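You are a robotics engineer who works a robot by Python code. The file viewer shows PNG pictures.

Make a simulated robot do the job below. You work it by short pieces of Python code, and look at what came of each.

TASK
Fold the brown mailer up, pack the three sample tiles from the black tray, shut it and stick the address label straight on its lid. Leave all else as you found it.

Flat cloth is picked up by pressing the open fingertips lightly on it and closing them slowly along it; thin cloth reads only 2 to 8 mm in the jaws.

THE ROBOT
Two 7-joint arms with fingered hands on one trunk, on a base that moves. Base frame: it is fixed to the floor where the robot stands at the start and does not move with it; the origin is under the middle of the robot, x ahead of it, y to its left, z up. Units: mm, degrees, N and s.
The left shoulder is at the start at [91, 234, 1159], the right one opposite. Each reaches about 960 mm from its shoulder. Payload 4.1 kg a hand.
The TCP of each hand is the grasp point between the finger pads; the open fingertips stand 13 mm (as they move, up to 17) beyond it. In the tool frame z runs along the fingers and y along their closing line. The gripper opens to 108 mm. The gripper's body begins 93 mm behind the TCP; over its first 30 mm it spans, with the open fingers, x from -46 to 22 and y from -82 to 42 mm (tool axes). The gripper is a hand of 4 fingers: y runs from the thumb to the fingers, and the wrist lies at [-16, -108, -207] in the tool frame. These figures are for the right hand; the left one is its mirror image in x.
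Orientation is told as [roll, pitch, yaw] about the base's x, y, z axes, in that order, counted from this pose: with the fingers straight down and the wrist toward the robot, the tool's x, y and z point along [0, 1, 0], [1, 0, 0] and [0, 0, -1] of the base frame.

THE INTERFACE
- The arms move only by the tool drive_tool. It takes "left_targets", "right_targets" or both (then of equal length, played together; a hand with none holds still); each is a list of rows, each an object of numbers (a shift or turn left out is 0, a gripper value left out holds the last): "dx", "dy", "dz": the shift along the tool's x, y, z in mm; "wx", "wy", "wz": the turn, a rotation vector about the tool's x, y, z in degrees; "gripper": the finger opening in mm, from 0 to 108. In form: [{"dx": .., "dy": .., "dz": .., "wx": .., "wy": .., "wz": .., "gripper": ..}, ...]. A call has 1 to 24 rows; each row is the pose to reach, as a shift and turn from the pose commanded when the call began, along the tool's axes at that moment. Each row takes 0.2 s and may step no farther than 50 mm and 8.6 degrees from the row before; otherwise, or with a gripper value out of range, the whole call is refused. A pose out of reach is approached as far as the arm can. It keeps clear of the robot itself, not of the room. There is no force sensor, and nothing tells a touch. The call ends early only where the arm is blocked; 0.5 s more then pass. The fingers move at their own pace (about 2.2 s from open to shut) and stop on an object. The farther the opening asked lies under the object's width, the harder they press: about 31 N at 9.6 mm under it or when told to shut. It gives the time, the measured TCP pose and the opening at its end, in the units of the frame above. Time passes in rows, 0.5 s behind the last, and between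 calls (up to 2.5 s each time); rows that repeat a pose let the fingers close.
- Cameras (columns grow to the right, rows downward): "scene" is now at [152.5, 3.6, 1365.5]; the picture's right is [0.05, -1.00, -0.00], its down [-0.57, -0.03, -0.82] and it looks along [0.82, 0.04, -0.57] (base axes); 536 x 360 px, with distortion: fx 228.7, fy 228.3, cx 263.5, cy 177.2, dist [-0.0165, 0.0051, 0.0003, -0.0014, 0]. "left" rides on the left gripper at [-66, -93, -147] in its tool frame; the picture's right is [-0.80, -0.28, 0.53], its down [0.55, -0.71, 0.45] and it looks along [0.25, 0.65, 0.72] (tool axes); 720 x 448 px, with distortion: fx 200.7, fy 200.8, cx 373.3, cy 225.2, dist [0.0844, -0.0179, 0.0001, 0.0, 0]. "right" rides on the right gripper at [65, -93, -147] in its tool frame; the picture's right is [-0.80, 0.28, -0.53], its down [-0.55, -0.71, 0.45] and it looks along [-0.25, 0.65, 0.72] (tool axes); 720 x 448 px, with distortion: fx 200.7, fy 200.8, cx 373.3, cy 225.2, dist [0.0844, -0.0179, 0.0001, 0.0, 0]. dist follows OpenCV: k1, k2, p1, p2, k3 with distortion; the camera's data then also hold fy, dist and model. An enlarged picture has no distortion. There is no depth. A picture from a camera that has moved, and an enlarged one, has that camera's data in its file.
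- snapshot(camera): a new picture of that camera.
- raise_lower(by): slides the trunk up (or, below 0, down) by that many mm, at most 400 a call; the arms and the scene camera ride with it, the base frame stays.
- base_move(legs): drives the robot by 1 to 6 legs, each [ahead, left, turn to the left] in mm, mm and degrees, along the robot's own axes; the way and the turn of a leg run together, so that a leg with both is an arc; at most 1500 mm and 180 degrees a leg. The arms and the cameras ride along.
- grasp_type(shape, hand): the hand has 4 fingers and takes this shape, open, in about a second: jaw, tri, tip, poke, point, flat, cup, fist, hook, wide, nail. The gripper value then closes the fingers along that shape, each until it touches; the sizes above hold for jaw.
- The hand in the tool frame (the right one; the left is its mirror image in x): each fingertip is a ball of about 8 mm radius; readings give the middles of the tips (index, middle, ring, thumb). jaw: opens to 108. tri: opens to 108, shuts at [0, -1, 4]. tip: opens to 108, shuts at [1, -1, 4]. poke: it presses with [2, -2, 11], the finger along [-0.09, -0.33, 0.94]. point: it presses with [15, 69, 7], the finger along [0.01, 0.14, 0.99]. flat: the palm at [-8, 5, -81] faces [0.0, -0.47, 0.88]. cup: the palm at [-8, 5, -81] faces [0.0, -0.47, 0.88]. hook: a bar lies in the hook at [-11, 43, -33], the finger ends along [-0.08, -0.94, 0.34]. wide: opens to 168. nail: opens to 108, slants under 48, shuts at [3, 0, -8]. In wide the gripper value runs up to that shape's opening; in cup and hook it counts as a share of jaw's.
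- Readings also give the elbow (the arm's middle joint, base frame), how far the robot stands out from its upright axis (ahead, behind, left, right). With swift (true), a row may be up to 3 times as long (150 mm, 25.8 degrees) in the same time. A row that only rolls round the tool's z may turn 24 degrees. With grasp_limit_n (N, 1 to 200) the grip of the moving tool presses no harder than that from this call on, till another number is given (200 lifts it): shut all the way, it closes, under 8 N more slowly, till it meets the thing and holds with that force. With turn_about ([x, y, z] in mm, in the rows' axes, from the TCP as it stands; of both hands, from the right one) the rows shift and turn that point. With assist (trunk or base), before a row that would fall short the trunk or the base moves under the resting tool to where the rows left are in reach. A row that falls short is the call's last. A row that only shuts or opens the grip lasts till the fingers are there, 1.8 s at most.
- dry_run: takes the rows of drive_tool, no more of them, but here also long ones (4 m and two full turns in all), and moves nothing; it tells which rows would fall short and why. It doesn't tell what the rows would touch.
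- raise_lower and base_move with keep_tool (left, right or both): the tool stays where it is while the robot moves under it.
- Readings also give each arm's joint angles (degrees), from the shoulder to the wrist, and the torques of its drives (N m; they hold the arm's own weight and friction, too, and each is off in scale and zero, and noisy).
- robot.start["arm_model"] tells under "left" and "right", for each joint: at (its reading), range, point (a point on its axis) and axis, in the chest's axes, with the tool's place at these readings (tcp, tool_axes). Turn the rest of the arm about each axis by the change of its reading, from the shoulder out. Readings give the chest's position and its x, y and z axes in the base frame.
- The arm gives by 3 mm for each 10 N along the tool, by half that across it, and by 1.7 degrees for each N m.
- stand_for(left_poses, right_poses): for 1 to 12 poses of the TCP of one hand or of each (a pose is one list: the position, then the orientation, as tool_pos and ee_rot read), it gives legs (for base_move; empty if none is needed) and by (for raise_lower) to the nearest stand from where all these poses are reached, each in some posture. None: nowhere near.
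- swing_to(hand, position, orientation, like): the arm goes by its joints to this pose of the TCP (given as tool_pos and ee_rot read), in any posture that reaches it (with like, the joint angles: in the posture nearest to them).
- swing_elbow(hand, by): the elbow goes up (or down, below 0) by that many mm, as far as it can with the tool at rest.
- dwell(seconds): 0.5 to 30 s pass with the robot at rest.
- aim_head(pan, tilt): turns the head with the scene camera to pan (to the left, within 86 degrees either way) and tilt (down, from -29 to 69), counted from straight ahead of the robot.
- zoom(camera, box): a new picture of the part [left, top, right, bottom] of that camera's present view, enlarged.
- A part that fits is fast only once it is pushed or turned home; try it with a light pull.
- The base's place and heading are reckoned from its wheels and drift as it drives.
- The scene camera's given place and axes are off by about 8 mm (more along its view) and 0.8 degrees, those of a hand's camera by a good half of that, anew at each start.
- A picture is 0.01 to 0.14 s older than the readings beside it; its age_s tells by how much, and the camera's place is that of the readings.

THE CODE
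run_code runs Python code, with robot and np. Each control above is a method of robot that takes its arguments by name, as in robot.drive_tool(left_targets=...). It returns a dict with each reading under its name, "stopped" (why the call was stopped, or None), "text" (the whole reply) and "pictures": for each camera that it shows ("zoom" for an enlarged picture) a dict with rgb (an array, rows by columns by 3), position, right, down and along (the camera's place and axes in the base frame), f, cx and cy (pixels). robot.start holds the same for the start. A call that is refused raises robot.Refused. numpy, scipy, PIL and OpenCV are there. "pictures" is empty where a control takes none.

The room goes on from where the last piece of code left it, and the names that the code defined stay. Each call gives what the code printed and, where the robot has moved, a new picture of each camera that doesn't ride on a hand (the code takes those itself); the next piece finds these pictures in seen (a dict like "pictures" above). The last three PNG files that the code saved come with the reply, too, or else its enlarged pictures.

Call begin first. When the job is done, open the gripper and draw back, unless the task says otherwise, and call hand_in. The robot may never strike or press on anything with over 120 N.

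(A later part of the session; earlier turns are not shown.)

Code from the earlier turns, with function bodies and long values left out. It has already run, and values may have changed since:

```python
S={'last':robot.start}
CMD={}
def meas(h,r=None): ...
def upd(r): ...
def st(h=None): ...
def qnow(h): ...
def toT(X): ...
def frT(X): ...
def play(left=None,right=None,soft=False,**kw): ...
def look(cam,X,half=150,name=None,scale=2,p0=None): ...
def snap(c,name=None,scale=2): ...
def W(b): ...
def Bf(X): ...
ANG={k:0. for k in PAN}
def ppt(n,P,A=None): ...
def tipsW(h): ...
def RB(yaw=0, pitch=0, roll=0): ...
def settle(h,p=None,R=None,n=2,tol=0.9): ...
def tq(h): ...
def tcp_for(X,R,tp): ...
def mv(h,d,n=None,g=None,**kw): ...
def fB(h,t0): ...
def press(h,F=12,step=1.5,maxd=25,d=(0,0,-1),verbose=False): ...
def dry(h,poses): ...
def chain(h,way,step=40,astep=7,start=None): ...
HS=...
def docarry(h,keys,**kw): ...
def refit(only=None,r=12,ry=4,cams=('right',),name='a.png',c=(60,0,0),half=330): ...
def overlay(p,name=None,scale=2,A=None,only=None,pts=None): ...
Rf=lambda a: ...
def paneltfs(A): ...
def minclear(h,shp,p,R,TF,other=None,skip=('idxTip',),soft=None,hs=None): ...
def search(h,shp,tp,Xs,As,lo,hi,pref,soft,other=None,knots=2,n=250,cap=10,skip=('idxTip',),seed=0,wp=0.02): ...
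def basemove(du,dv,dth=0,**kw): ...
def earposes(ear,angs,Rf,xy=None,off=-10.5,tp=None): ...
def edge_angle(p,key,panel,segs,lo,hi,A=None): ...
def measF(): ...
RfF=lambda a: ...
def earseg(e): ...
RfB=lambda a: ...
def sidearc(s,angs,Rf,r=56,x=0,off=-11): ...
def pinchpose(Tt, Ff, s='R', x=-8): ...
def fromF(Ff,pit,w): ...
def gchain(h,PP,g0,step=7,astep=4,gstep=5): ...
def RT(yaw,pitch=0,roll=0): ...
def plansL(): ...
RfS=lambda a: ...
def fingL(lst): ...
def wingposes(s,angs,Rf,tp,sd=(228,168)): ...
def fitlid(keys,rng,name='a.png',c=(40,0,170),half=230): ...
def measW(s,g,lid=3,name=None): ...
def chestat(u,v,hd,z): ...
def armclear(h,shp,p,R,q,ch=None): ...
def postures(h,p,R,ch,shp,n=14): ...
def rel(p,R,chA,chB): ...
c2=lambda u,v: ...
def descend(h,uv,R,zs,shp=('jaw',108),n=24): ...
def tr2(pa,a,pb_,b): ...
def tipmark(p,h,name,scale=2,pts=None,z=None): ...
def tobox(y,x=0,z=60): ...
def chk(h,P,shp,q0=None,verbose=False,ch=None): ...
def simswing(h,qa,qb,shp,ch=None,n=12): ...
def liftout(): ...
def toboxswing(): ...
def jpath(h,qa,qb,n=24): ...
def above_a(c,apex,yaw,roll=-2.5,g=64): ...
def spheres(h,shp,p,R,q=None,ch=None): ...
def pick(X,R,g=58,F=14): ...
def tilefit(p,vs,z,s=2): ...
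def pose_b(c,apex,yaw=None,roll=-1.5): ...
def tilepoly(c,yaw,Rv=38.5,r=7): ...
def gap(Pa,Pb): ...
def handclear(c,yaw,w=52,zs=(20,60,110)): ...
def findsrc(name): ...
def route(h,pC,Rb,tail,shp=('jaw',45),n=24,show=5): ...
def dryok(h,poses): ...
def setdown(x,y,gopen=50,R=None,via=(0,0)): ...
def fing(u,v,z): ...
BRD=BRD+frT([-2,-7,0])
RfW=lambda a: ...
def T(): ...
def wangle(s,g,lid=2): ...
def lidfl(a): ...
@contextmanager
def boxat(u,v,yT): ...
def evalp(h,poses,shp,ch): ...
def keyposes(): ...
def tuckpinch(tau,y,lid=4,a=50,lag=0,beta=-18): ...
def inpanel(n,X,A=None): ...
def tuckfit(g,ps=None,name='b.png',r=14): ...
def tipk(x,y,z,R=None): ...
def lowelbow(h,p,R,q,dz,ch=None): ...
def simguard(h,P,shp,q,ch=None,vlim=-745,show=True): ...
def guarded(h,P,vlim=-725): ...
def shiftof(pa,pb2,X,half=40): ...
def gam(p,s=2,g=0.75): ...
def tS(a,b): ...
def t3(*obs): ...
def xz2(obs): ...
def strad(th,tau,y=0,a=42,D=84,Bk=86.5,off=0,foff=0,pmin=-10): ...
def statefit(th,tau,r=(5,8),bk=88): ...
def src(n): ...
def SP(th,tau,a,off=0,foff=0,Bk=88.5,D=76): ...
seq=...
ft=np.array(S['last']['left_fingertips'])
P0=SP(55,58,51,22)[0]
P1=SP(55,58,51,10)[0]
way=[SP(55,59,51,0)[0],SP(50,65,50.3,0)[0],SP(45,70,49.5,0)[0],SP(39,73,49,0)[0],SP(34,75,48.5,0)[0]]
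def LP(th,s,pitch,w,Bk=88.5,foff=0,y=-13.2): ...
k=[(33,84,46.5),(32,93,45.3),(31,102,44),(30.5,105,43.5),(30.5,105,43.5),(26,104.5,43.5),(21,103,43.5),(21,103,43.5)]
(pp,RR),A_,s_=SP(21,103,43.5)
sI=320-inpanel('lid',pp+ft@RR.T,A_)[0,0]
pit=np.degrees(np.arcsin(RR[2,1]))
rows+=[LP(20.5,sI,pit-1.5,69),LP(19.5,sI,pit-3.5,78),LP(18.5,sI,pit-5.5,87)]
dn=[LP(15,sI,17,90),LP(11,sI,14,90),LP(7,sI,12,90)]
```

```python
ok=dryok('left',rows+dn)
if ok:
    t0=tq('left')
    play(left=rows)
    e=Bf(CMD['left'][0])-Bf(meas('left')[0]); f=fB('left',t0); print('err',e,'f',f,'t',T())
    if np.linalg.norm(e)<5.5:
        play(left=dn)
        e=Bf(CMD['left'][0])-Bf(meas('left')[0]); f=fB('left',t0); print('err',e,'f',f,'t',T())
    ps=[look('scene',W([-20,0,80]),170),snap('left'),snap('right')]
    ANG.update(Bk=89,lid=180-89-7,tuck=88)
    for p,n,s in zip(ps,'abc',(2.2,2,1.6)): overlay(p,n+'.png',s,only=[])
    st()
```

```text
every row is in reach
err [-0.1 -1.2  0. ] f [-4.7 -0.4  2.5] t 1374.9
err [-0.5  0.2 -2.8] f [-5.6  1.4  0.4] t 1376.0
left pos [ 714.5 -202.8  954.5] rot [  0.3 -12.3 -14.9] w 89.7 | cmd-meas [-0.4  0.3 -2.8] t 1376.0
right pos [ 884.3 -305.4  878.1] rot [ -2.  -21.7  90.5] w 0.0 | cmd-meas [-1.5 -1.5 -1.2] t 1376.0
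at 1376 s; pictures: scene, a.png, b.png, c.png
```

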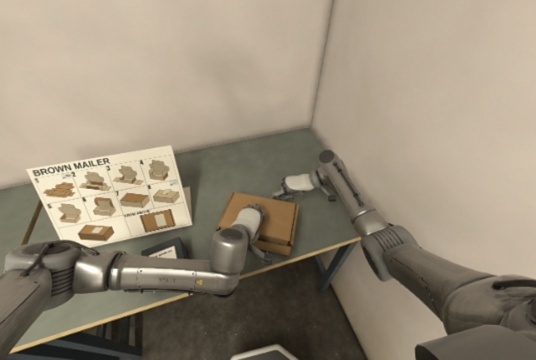

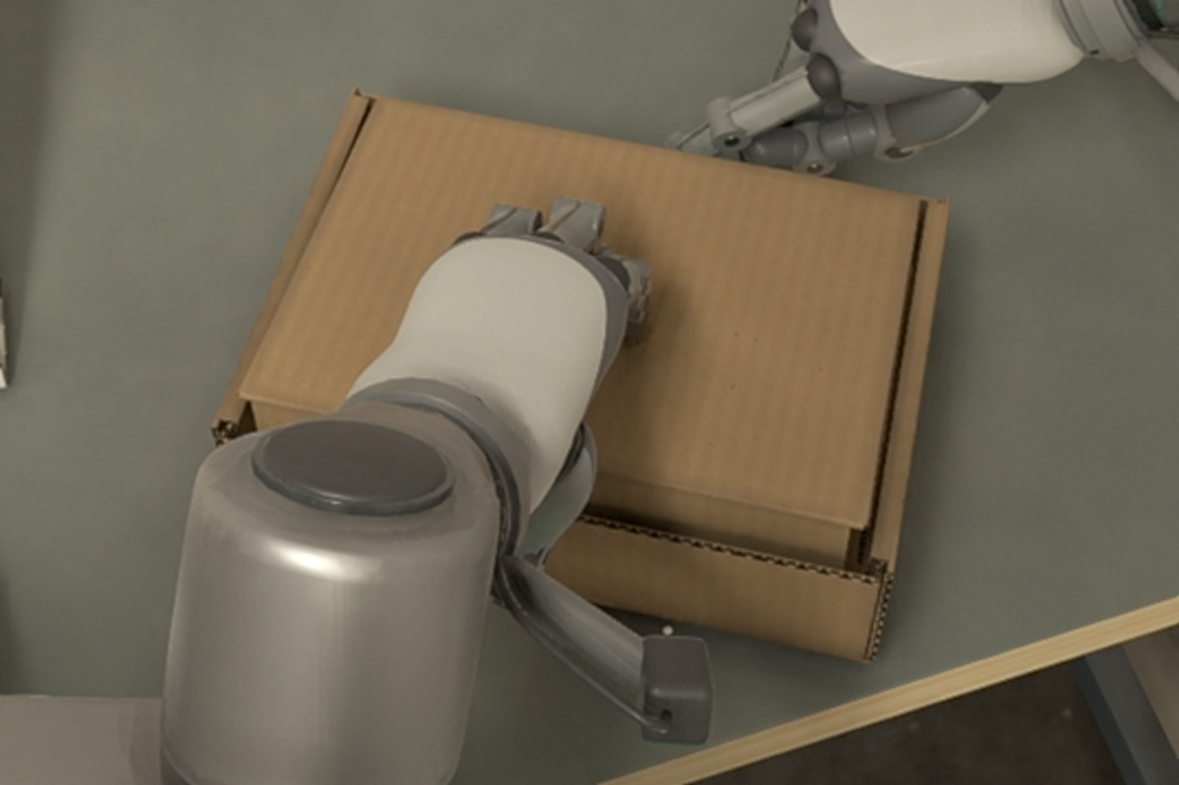

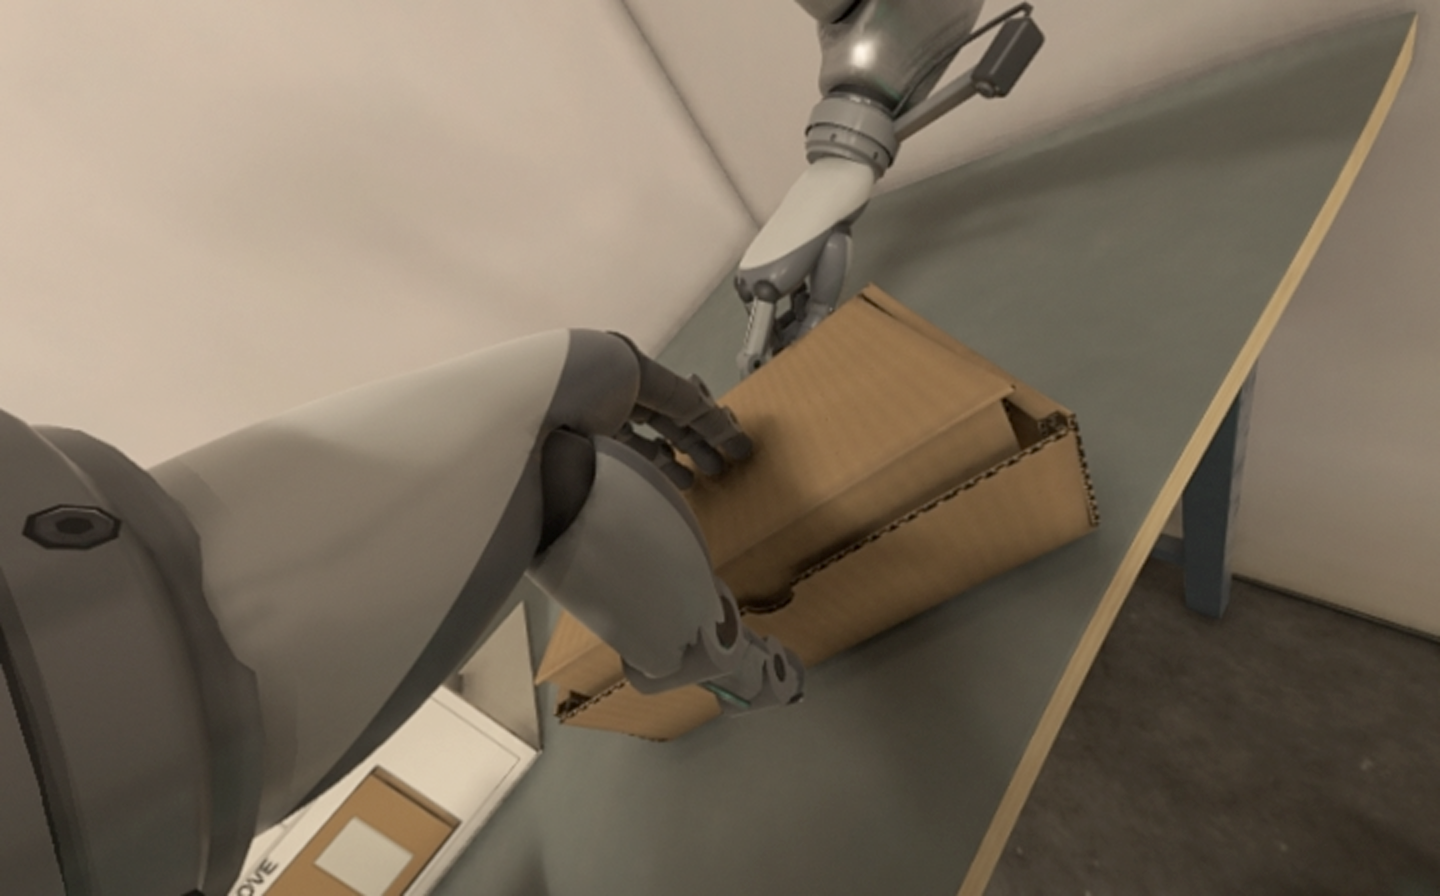

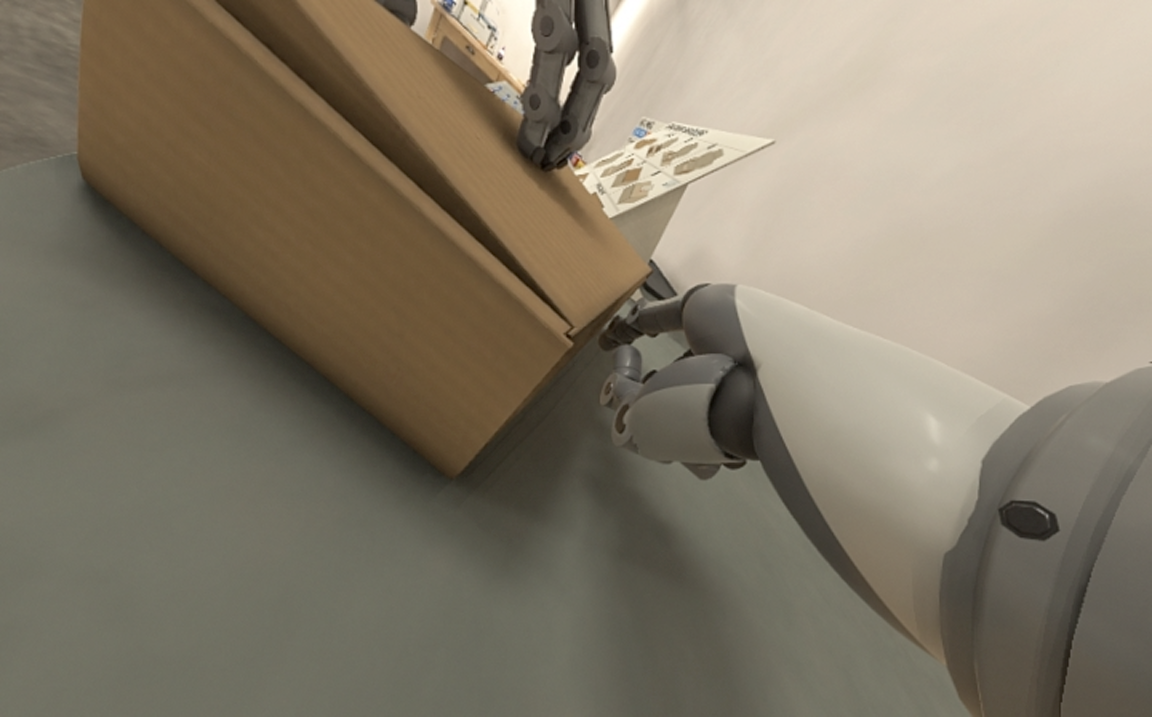

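```python
t0=tq('left')
play(left=[LP(4,sI,11,90),LP(1.5,sI,10,90),LP(0,sI,10,90)])
print('err',Bf(CMD['left'][0])-Bf(meas('left')[0]),'f',fB('left',t0),Bf(tipsW('left')))
f=press('left',F=7,step=1.5,maxd=9,verbose=True)
ps=[look('scene',W([-20,0,80]),170),snap('left'),snap('right')]
for p,n,s in zip(ps,'abc',(2.2,2,1.6)): overlay(p,n+'.png',s,only=[])
st()
```

```text
err [-0.  -0.8 -2.7] f [ 1.6 -0.4 -0.3] [[ -22.4  -12.9   88.3]
 [ -22.6    6.    89.4]
 [ -22.2   23.2   92.2]
 [-125.5    3.7   72.3]]
[-75.1  -3.9  81.7] [ 2.2 -2.4 -3.7]
[-75.   -4.2  81.3] [ 0.9 -1.7 -3.1]
[-74.7  -3.7  81.4] [ 1.3 -2.6 -5.2]
[-74.6  -3.7  82.4] [ 2.7 -2.  -7.2]
press left [-74.6  -3.7  82.4] cmd [-74.5  -4.   75.4] f [ 2.7 -2.  -7.2] tips z [87.2 89.9 91.1 70. ]
left pos [ 712.1 -201.6  941.6] rot [  0.3 -10.9 -14.7] w 87.9 | cmd-meas [-0.  -0.3 -7. ] t 1379.3
right pos [ 883.5 -305.8  879.5] rot [ -2.  -21.7  90.5] w 0.0 | cmd-meas [-0.7 -1.1 -2.6] t 1379.3
at 1379 s; pictures: scene, a.png, b.png, c.png
```

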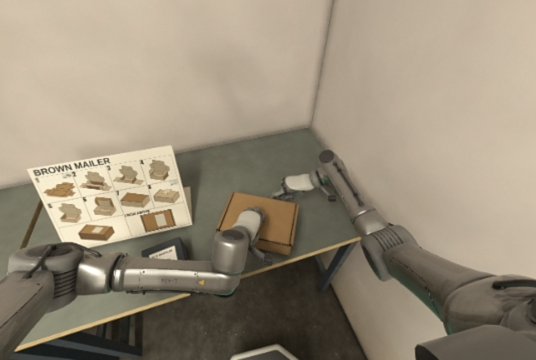

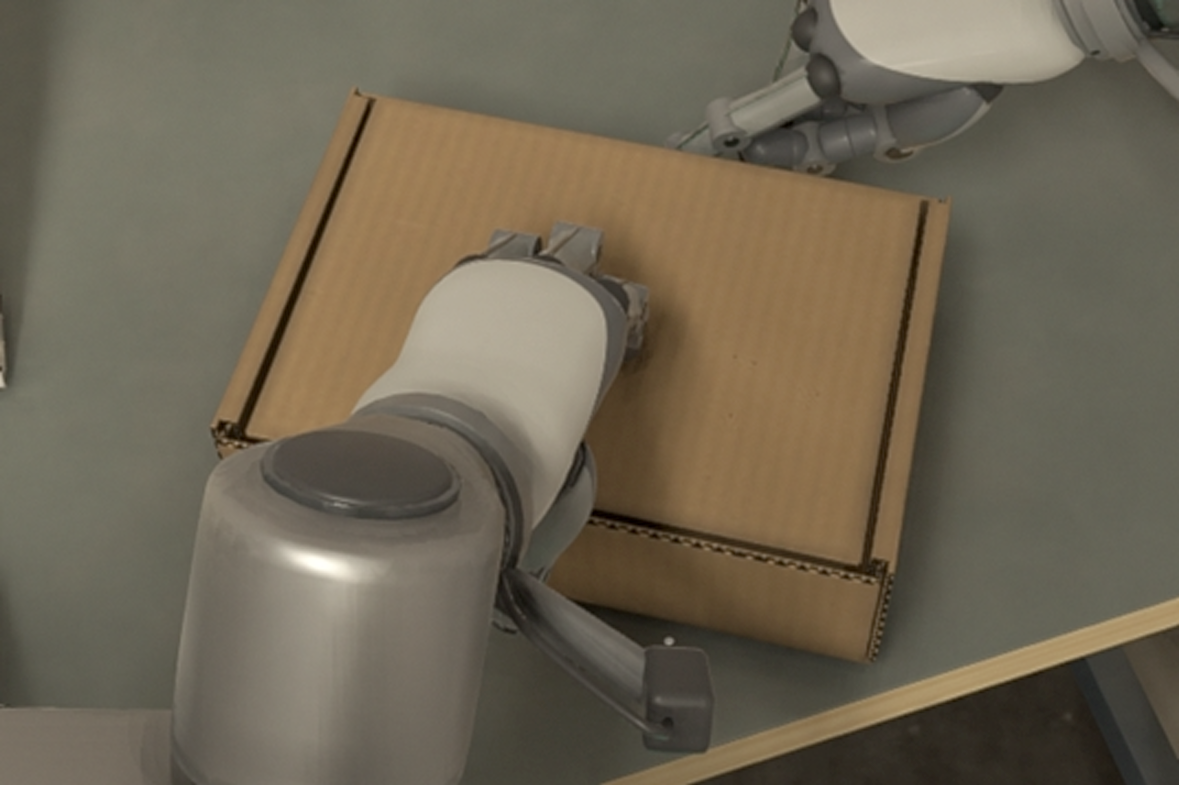

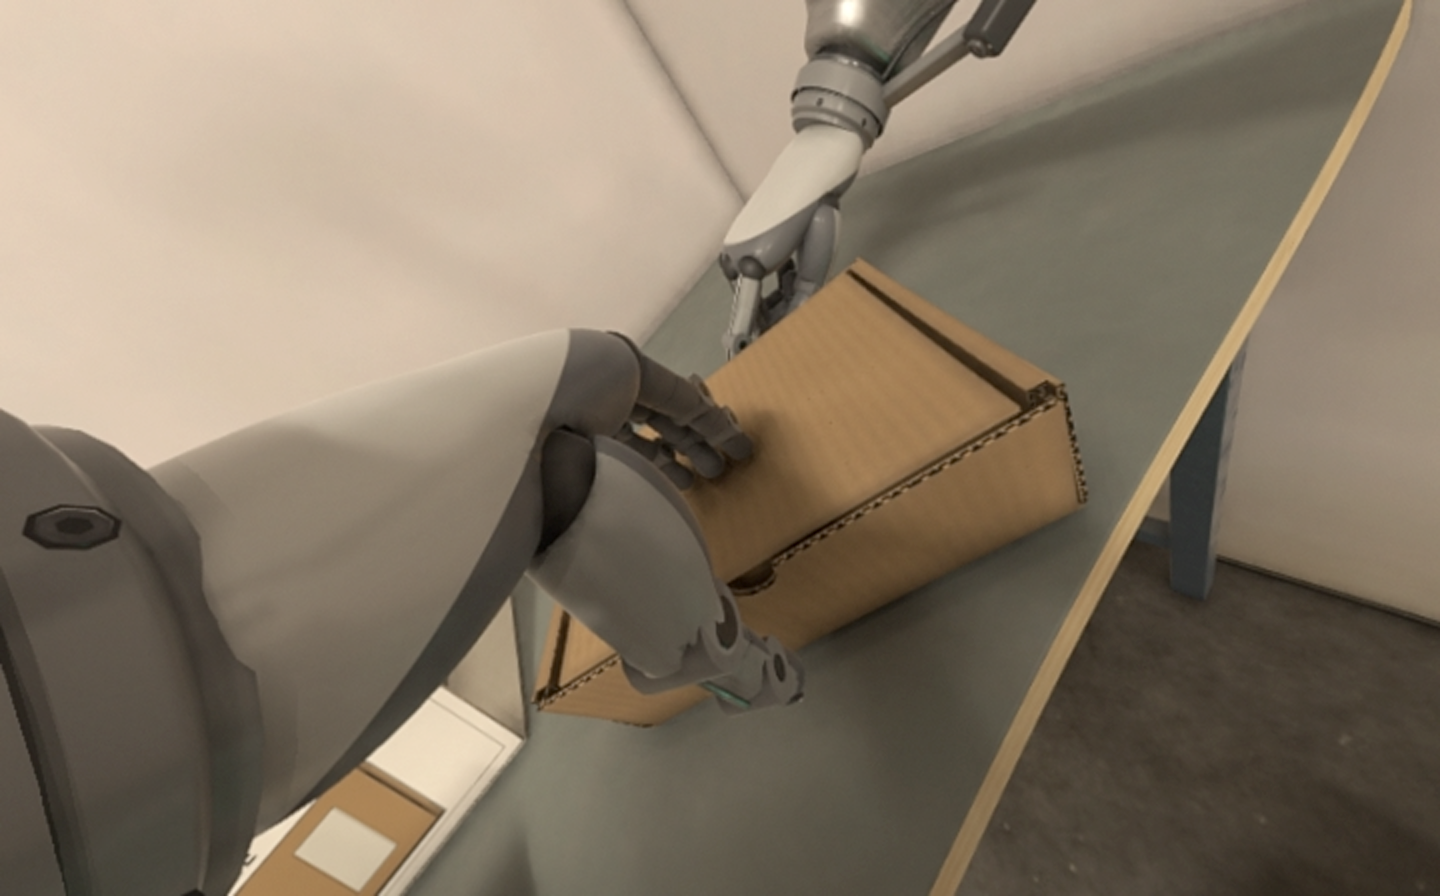

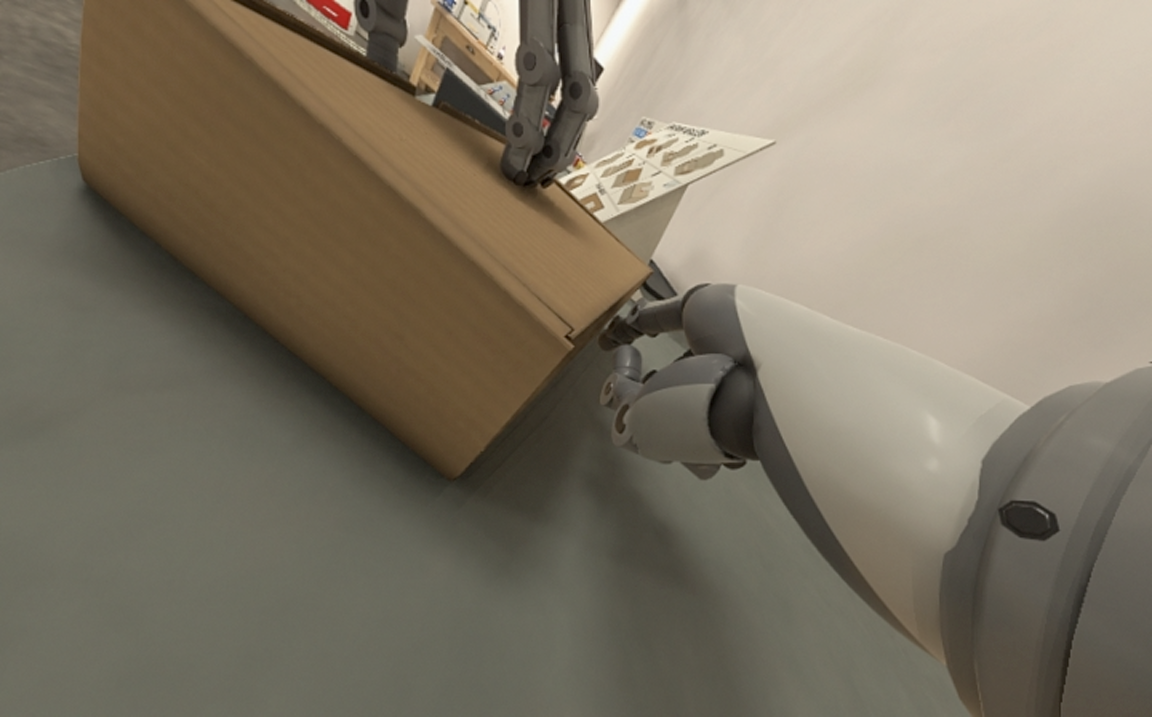

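```python
upd(robot.dwell(seconds=20))
pa=[look('scene',W([-20,0,80]),170),snap('right')]
mv('left',[0,0,10],n=3); mv('left',[0,0,50],n=3)
upd(robot.dwell(seconds=3))
ps=[look('scene',W([-20,0,80]),170),snap('left'),snap('right')]
for p,n,s in zip(ps,'abc',(2.2,2,1.6)): overlay(p,n+'.png',s,only=[])
st()
```

```text
left pos [ 714.4 -202.   995.4] rot [  0.2  -9.9 -14.9] w 88.2 | cmd-meas [-2.3  0.1 -0.8] t 1404.6
right pos [ 884.6 -306.8  878.2] rot [ -1.9 -21.7  90.4] w 0.0 | cmd-meas [-1.8 -0.1 -1.3] t 1404.6
at 1405 s; pictures: scene, a.png, b.png, c.png
```

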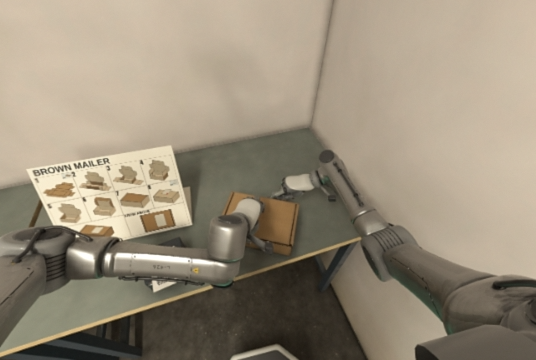

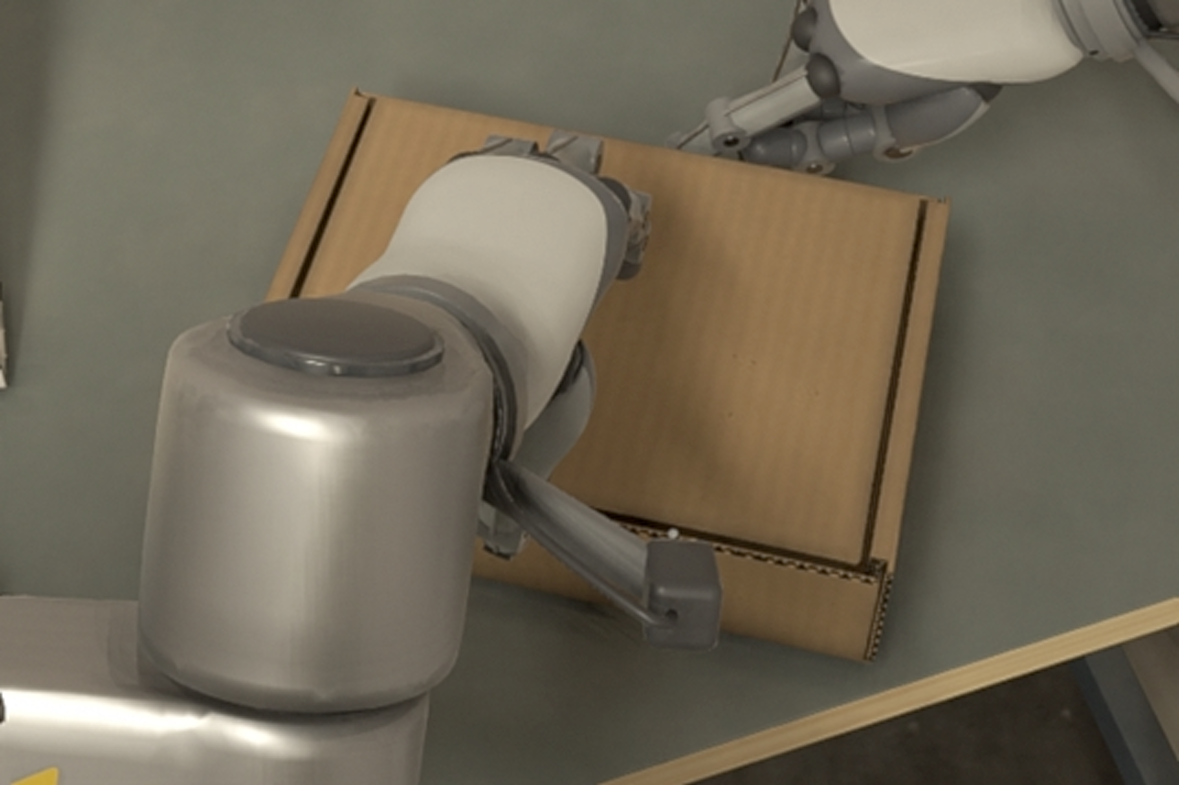

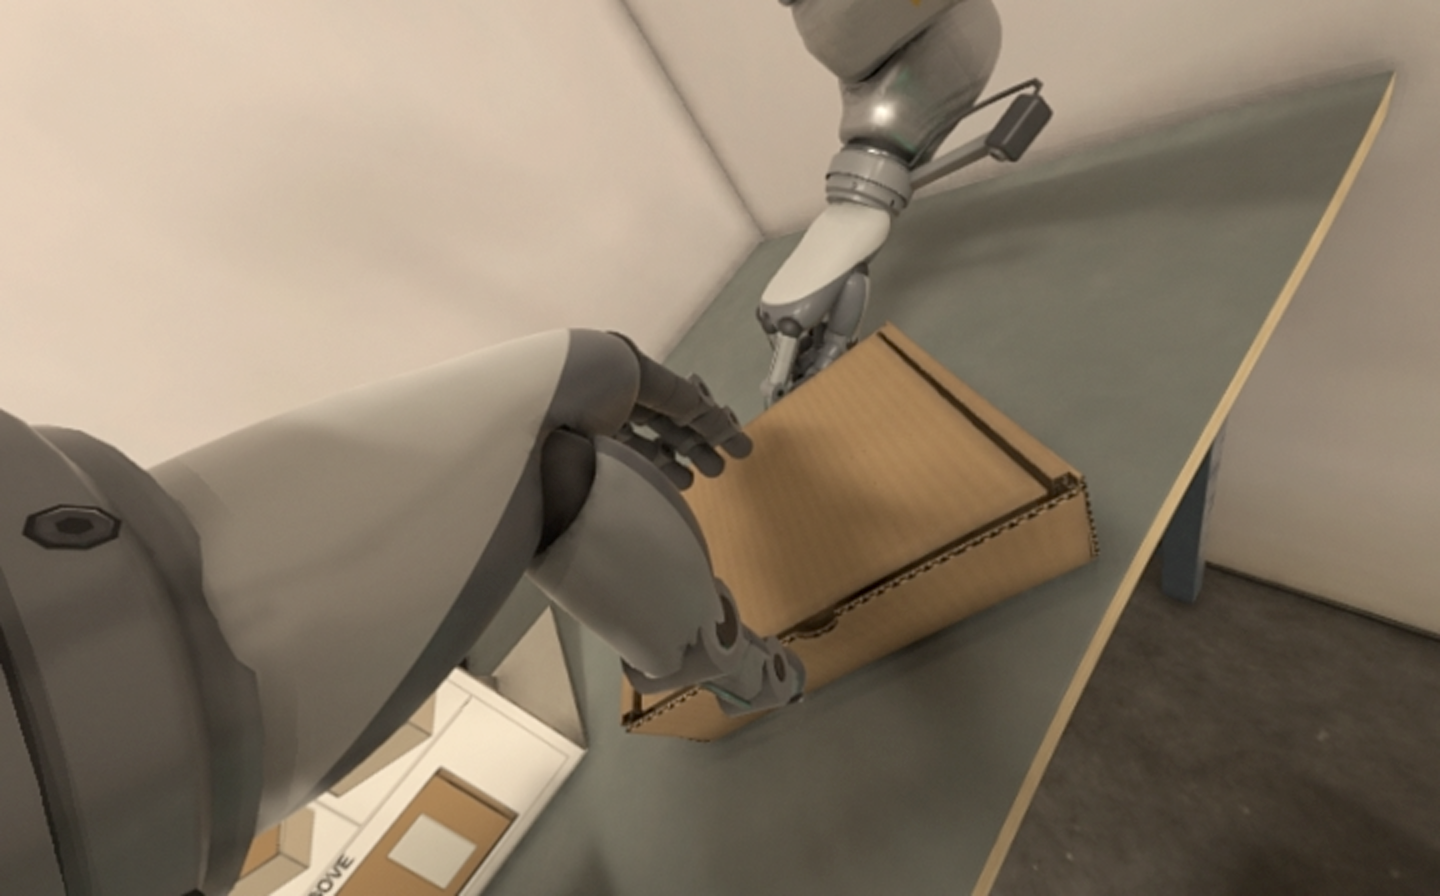

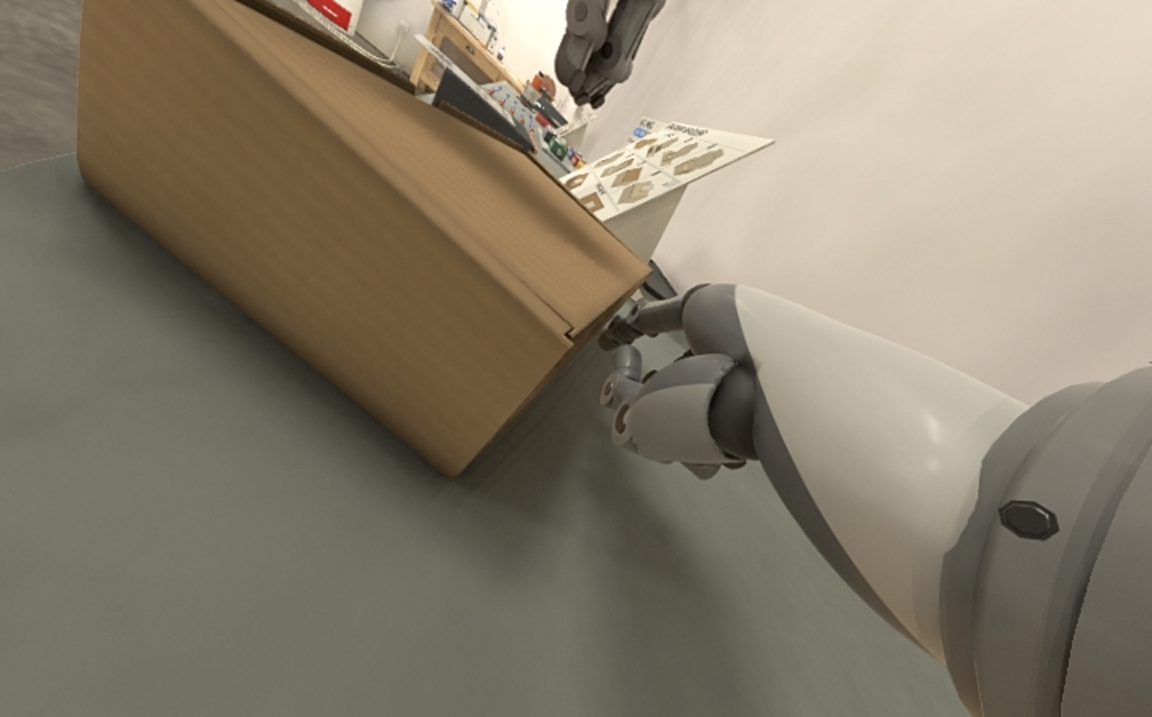

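```python
for n in ['guarded','tipk','simguard','lowelbow','basemove','RT','chk','evalp','best','search','route','jpath','shape','swing']:
    s=findsrc(n)[-1][1]
    print(s)
print(qnow('left'),qnow('right'))
```

```text
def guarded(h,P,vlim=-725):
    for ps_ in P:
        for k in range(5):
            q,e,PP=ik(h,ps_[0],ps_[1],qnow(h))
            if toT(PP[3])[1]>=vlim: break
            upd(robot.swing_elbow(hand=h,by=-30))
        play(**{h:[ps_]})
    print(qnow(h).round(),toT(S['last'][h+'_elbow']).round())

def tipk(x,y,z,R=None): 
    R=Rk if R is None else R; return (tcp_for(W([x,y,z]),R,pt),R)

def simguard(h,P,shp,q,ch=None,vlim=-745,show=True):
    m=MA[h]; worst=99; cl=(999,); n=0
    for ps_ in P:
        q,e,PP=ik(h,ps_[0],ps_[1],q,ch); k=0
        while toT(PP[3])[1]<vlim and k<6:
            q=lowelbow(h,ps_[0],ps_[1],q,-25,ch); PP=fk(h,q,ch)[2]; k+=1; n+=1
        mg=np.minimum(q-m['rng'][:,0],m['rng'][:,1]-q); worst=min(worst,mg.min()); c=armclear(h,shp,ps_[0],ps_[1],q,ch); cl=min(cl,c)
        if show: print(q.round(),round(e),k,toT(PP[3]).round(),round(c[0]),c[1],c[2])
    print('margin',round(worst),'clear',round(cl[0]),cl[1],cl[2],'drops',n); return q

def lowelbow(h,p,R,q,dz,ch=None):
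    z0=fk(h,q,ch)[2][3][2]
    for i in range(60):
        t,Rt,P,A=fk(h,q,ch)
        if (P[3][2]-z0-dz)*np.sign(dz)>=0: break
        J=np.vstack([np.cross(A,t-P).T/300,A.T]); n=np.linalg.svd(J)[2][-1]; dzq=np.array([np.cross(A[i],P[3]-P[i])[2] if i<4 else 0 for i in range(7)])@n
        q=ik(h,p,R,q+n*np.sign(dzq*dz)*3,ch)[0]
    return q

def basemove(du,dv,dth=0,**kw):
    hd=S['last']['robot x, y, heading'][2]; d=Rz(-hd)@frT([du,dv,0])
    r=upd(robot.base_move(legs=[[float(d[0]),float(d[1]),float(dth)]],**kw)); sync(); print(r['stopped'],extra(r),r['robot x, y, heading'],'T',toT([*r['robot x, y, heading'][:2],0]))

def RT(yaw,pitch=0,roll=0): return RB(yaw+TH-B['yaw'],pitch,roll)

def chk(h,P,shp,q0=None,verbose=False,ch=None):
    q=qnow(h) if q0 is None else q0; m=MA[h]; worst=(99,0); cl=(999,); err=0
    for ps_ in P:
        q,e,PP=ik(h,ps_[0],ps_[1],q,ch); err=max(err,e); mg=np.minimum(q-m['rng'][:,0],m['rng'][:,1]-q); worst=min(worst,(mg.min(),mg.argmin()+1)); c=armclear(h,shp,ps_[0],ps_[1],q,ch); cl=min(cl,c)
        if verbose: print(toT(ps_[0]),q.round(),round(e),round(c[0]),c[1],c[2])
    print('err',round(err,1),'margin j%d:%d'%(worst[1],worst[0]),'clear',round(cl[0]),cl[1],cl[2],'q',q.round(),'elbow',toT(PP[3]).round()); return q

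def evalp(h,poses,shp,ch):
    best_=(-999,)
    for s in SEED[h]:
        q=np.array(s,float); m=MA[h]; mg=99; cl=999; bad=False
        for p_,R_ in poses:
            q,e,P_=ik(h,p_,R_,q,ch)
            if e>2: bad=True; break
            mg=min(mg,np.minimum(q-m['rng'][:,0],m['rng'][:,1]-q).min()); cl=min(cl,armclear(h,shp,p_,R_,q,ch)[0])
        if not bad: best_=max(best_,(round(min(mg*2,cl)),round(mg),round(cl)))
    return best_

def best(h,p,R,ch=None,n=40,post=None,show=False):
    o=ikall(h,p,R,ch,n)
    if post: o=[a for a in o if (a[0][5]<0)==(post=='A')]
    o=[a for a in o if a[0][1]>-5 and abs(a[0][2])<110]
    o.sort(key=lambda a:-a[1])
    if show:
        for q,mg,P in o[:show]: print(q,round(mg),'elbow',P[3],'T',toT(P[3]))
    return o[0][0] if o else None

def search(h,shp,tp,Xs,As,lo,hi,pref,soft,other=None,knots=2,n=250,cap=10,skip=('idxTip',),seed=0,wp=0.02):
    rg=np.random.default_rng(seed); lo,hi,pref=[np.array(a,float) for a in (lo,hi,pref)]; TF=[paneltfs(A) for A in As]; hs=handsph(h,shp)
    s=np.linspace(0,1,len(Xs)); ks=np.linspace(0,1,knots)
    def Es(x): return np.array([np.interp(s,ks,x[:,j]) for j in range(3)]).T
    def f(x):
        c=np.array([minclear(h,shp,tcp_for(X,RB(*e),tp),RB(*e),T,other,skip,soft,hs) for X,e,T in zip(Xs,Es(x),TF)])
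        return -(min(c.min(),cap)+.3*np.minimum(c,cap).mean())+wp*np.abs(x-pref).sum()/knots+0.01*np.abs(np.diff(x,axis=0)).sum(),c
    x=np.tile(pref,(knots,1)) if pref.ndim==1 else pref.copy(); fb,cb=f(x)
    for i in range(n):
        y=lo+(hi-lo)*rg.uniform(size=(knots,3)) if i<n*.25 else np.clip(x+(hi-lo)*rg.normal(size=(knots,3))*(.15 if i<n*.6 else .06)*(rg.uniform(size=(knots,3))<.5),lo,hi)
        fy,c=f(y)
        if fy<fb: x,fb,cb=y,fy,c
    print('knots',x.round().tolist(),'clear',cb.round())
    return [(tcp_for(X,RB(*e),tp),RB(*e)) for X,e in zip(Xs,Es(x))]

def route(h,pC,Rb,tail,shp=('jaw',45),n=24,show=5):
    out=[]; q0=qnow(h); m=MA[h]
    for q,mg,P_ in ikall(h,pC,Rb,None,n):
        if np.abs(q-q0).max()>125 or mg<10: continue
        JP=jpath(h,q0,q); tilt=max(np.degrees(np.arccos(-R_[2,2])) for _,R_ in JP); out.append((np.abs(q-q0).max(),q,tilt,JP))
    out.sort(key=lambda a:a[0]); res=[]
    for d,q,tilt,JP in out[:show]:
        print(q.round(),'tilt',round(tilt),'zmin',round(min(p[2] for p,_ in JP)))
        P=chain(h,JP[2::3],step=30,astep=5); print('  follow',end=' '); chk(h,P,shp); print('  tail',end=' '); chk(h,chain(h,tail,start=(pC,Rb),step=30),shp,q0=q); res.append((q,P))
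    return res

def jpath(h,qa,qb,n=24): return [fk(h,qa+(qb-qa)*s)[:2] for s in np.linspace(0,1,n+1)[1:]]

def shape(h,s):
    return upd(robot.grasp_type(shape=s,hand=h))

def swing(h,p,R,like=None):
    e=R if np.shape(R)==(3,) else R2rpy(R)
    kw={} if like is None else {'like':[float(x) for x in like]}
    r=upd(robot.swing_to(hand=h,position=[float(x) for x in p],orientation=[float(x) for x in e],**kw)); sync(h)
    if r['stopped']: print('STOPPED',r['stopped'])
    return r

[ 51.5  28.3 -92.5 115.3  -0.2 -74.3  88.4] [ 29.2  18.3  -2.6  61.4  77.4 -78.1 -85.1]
at 1405 s; pictures: none, as the robot has not moved
```

```python
ANG.update(Bk=90,lid=91.5,tuck=86,wL=90,wR=90)
PR=chain('right',[tipk(108,0,45),tipk(120,-10,55),tipk(125,-60,80,RB(95,12)),tipk(115,-140,110,RB(75,5)),tipk(40,-165,120,RB(55,5))],step=35,astep=6)
simguard('right',PR,('point',0),qnow('right'),vlim=-725)
PL=chain('left',[(CMD['left'][0]+[0,0,60],CMD['left'][1]),(CMD['left'][0]+frT([0,150,110]),RT(-30,5))],step=35,astep=6)
chk('left',PL,('jaw',90))
print(findsrc('armclear')[-1][1]); print(findsrc('envd')[-1][1])
```

```text
Traceback (most recent call last):
  File "code207", line 8, in simguard
    mg=np.minimum(q-m['rng'][:,0],m['rng'][:,1]-q); worst=min(worst,mg.min()); c=armclear(h,shp,ps_[0],ps_[1],q,ch); cl=min(cl,c)
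                                                                                 ~~~~~~~~^^^^^^^^^^^^^^^^^^^^^^^^^^
  File "code108", line 3, in armclear
    N,C,r=spheres(h,shp,p,R,q,ch); D=envd(C); arm=np.isin(N,['wrist','fore','elbow','upper','cam','flange','palm'])
          ~~~~~~~^^^^^^^^^^^^^^^^
  File "code146", line 3, in spheres
    N,A=handsph(h,shp); C=p+A[:,:3]@R.T; r=A[:,3]
        ~~~~~~~^^^^^^^
  File "code47", line 16, in handsph
    s=(shp[1]-8)/100; J=np.array(HS[shp[0]+'8'])*(1-s)+np.array(HS[shp[0]+'108'])*s
                                 ~~^^^^^^^^^^^^
KeyError: 'point8'
at 1405 s; pictures: none, as the robot has not moved
```

```python
simguard('right',PR,'point',qnow('right'),vlim=-725)
PL=chain('left',[(CMD['left'][0]+[0,0,60],CMD['left'][1]),(CMD['left'][0]+frT([0,150,110]),RT(-30,5))],step=35,astep=6)
chk('left',PL,('jaw',90))
print(findsrc('armclear')[-1][1]); print(findsrc('envd')[-1][1]); print(findsrc('handsph')[-1][1]); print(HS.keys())
```

```text
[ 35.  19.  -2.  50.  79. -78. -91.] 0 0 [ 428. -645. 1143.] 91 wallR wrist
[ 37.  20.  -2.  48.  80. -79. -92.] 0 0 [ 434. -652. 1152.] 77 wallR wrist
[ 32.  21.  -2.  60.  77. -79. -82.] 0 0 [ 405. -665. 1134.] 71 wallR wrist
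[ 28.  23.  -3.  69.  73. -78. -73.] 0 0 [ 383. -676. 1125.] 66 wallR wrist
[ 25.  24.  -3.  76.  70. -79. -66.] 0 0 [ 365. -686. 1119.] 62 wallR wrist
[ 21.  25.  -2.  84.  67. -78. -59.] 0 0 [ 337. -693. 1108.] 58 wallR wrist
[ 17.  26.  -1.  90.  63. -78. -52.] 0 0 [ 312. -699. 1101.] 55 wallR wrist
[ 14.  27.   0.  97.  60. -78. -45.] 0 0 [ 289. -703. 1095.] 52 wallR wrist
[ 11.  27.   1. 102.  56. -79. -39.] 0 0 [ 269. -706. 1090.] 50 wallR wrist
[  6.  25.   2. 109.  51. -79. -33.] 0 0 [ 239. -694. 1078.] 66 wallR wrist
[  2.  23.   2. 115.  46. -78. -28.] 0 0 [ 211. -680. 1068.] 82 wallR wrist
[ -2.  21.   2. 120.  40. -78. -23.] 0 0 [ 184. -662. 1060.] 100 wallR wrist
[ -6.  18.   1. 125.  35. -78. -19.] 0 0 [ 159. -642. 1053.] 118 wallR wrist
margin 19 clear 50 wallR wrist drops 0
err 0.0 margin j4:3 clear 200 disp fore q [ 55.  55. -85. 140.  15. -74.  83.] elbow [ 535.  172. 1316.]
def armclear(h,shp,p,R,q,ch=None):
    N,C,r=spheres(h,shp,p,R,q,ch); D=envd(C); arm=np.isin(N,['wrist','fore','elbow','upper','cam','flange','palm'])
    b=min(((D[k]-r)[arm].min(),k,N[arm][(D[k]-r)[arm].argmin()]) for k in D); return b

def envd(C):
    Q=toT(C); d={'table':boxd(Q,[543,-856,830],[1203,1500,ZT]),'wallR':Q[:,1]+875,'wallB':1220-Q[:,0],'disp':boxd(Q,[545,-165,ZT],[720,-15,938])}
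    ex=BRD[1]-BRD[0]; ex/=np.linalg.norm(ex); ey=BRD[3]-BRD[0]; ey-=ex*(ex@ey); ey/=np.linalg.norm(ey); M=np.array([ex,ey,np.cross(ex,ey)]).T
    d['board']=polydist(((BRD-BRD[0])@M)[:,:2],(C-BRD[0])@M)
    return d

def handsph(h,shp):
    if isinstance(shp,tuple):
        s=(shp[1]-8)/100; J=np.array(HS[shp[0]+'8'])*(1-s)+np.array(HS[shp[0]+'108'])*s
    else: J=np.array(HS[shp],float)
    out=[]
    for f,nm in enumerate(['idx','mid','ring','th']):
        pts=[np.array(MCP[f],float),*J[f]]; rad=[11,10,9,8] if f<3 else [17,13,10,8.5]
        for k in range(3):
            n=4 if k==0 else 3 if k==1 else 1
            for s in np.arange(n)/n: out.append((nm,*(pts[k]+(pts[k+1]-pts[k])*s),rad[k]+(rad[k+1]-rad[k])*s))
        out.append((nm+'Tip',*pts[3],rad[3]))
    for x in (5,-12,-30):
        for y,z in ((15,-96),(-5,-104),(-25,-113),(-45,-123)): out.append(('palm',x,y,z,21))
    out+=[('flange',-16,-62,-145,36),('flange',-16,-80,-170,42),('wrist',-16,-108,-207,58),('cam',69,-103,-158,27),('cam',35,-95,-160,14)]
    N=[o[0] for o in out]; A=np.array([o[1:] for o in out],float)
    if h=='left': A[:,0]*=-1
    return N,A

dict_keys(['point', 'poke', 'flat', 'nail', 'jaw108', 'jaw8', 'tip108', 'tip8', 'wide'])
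at 1405 s; pictures: none, as the robot has not moved
```

```python
mv('left',[0,0,70])
guarded('right',PR)
ps=[look('scene',W([0,0,80]),190),snap('left'),snap('right')]
st()
p0=snap('scene'); 
pb=look('scene',BRD.mean(0),230,'a.png',2.4)
overlay(ps[0],'b.png',2,only=['lid','rimL','rimR','F'])
print(BRD,toT(BRD))
```

```text
[ -6.  16.   2. 126.  34. -80. -19.] [ 162. -633. 1051.]
left pos [ 713.  -199.  1066.8] rot [  0.2  -9.9 -14.9] w 88.2 | cmd-meas [-0.9 -2.9 -2.2] t 1418.7
right pos [ 737.5 -444.1  973.9] rot [-0.2 -4.9 40.1] w 0.0 | cmd-meas [-0.2 -0.4 -2. ] t 1418.7
[[ 794.1   30.7  862.4]
 [ 694.1  441.1  861.1]
 [ 840.8  476.4 1123. ]
 [ 941.3   66.9 1122.3]] [[ 770.8 -193.4  862.4]
 [ 790.   228.5  861.1]
 [ 940.7  221.2 1123. ]
 [ 922.3 -200.  1122.3]]
at 1419 s; pictures: scene, a.png, b.png
```

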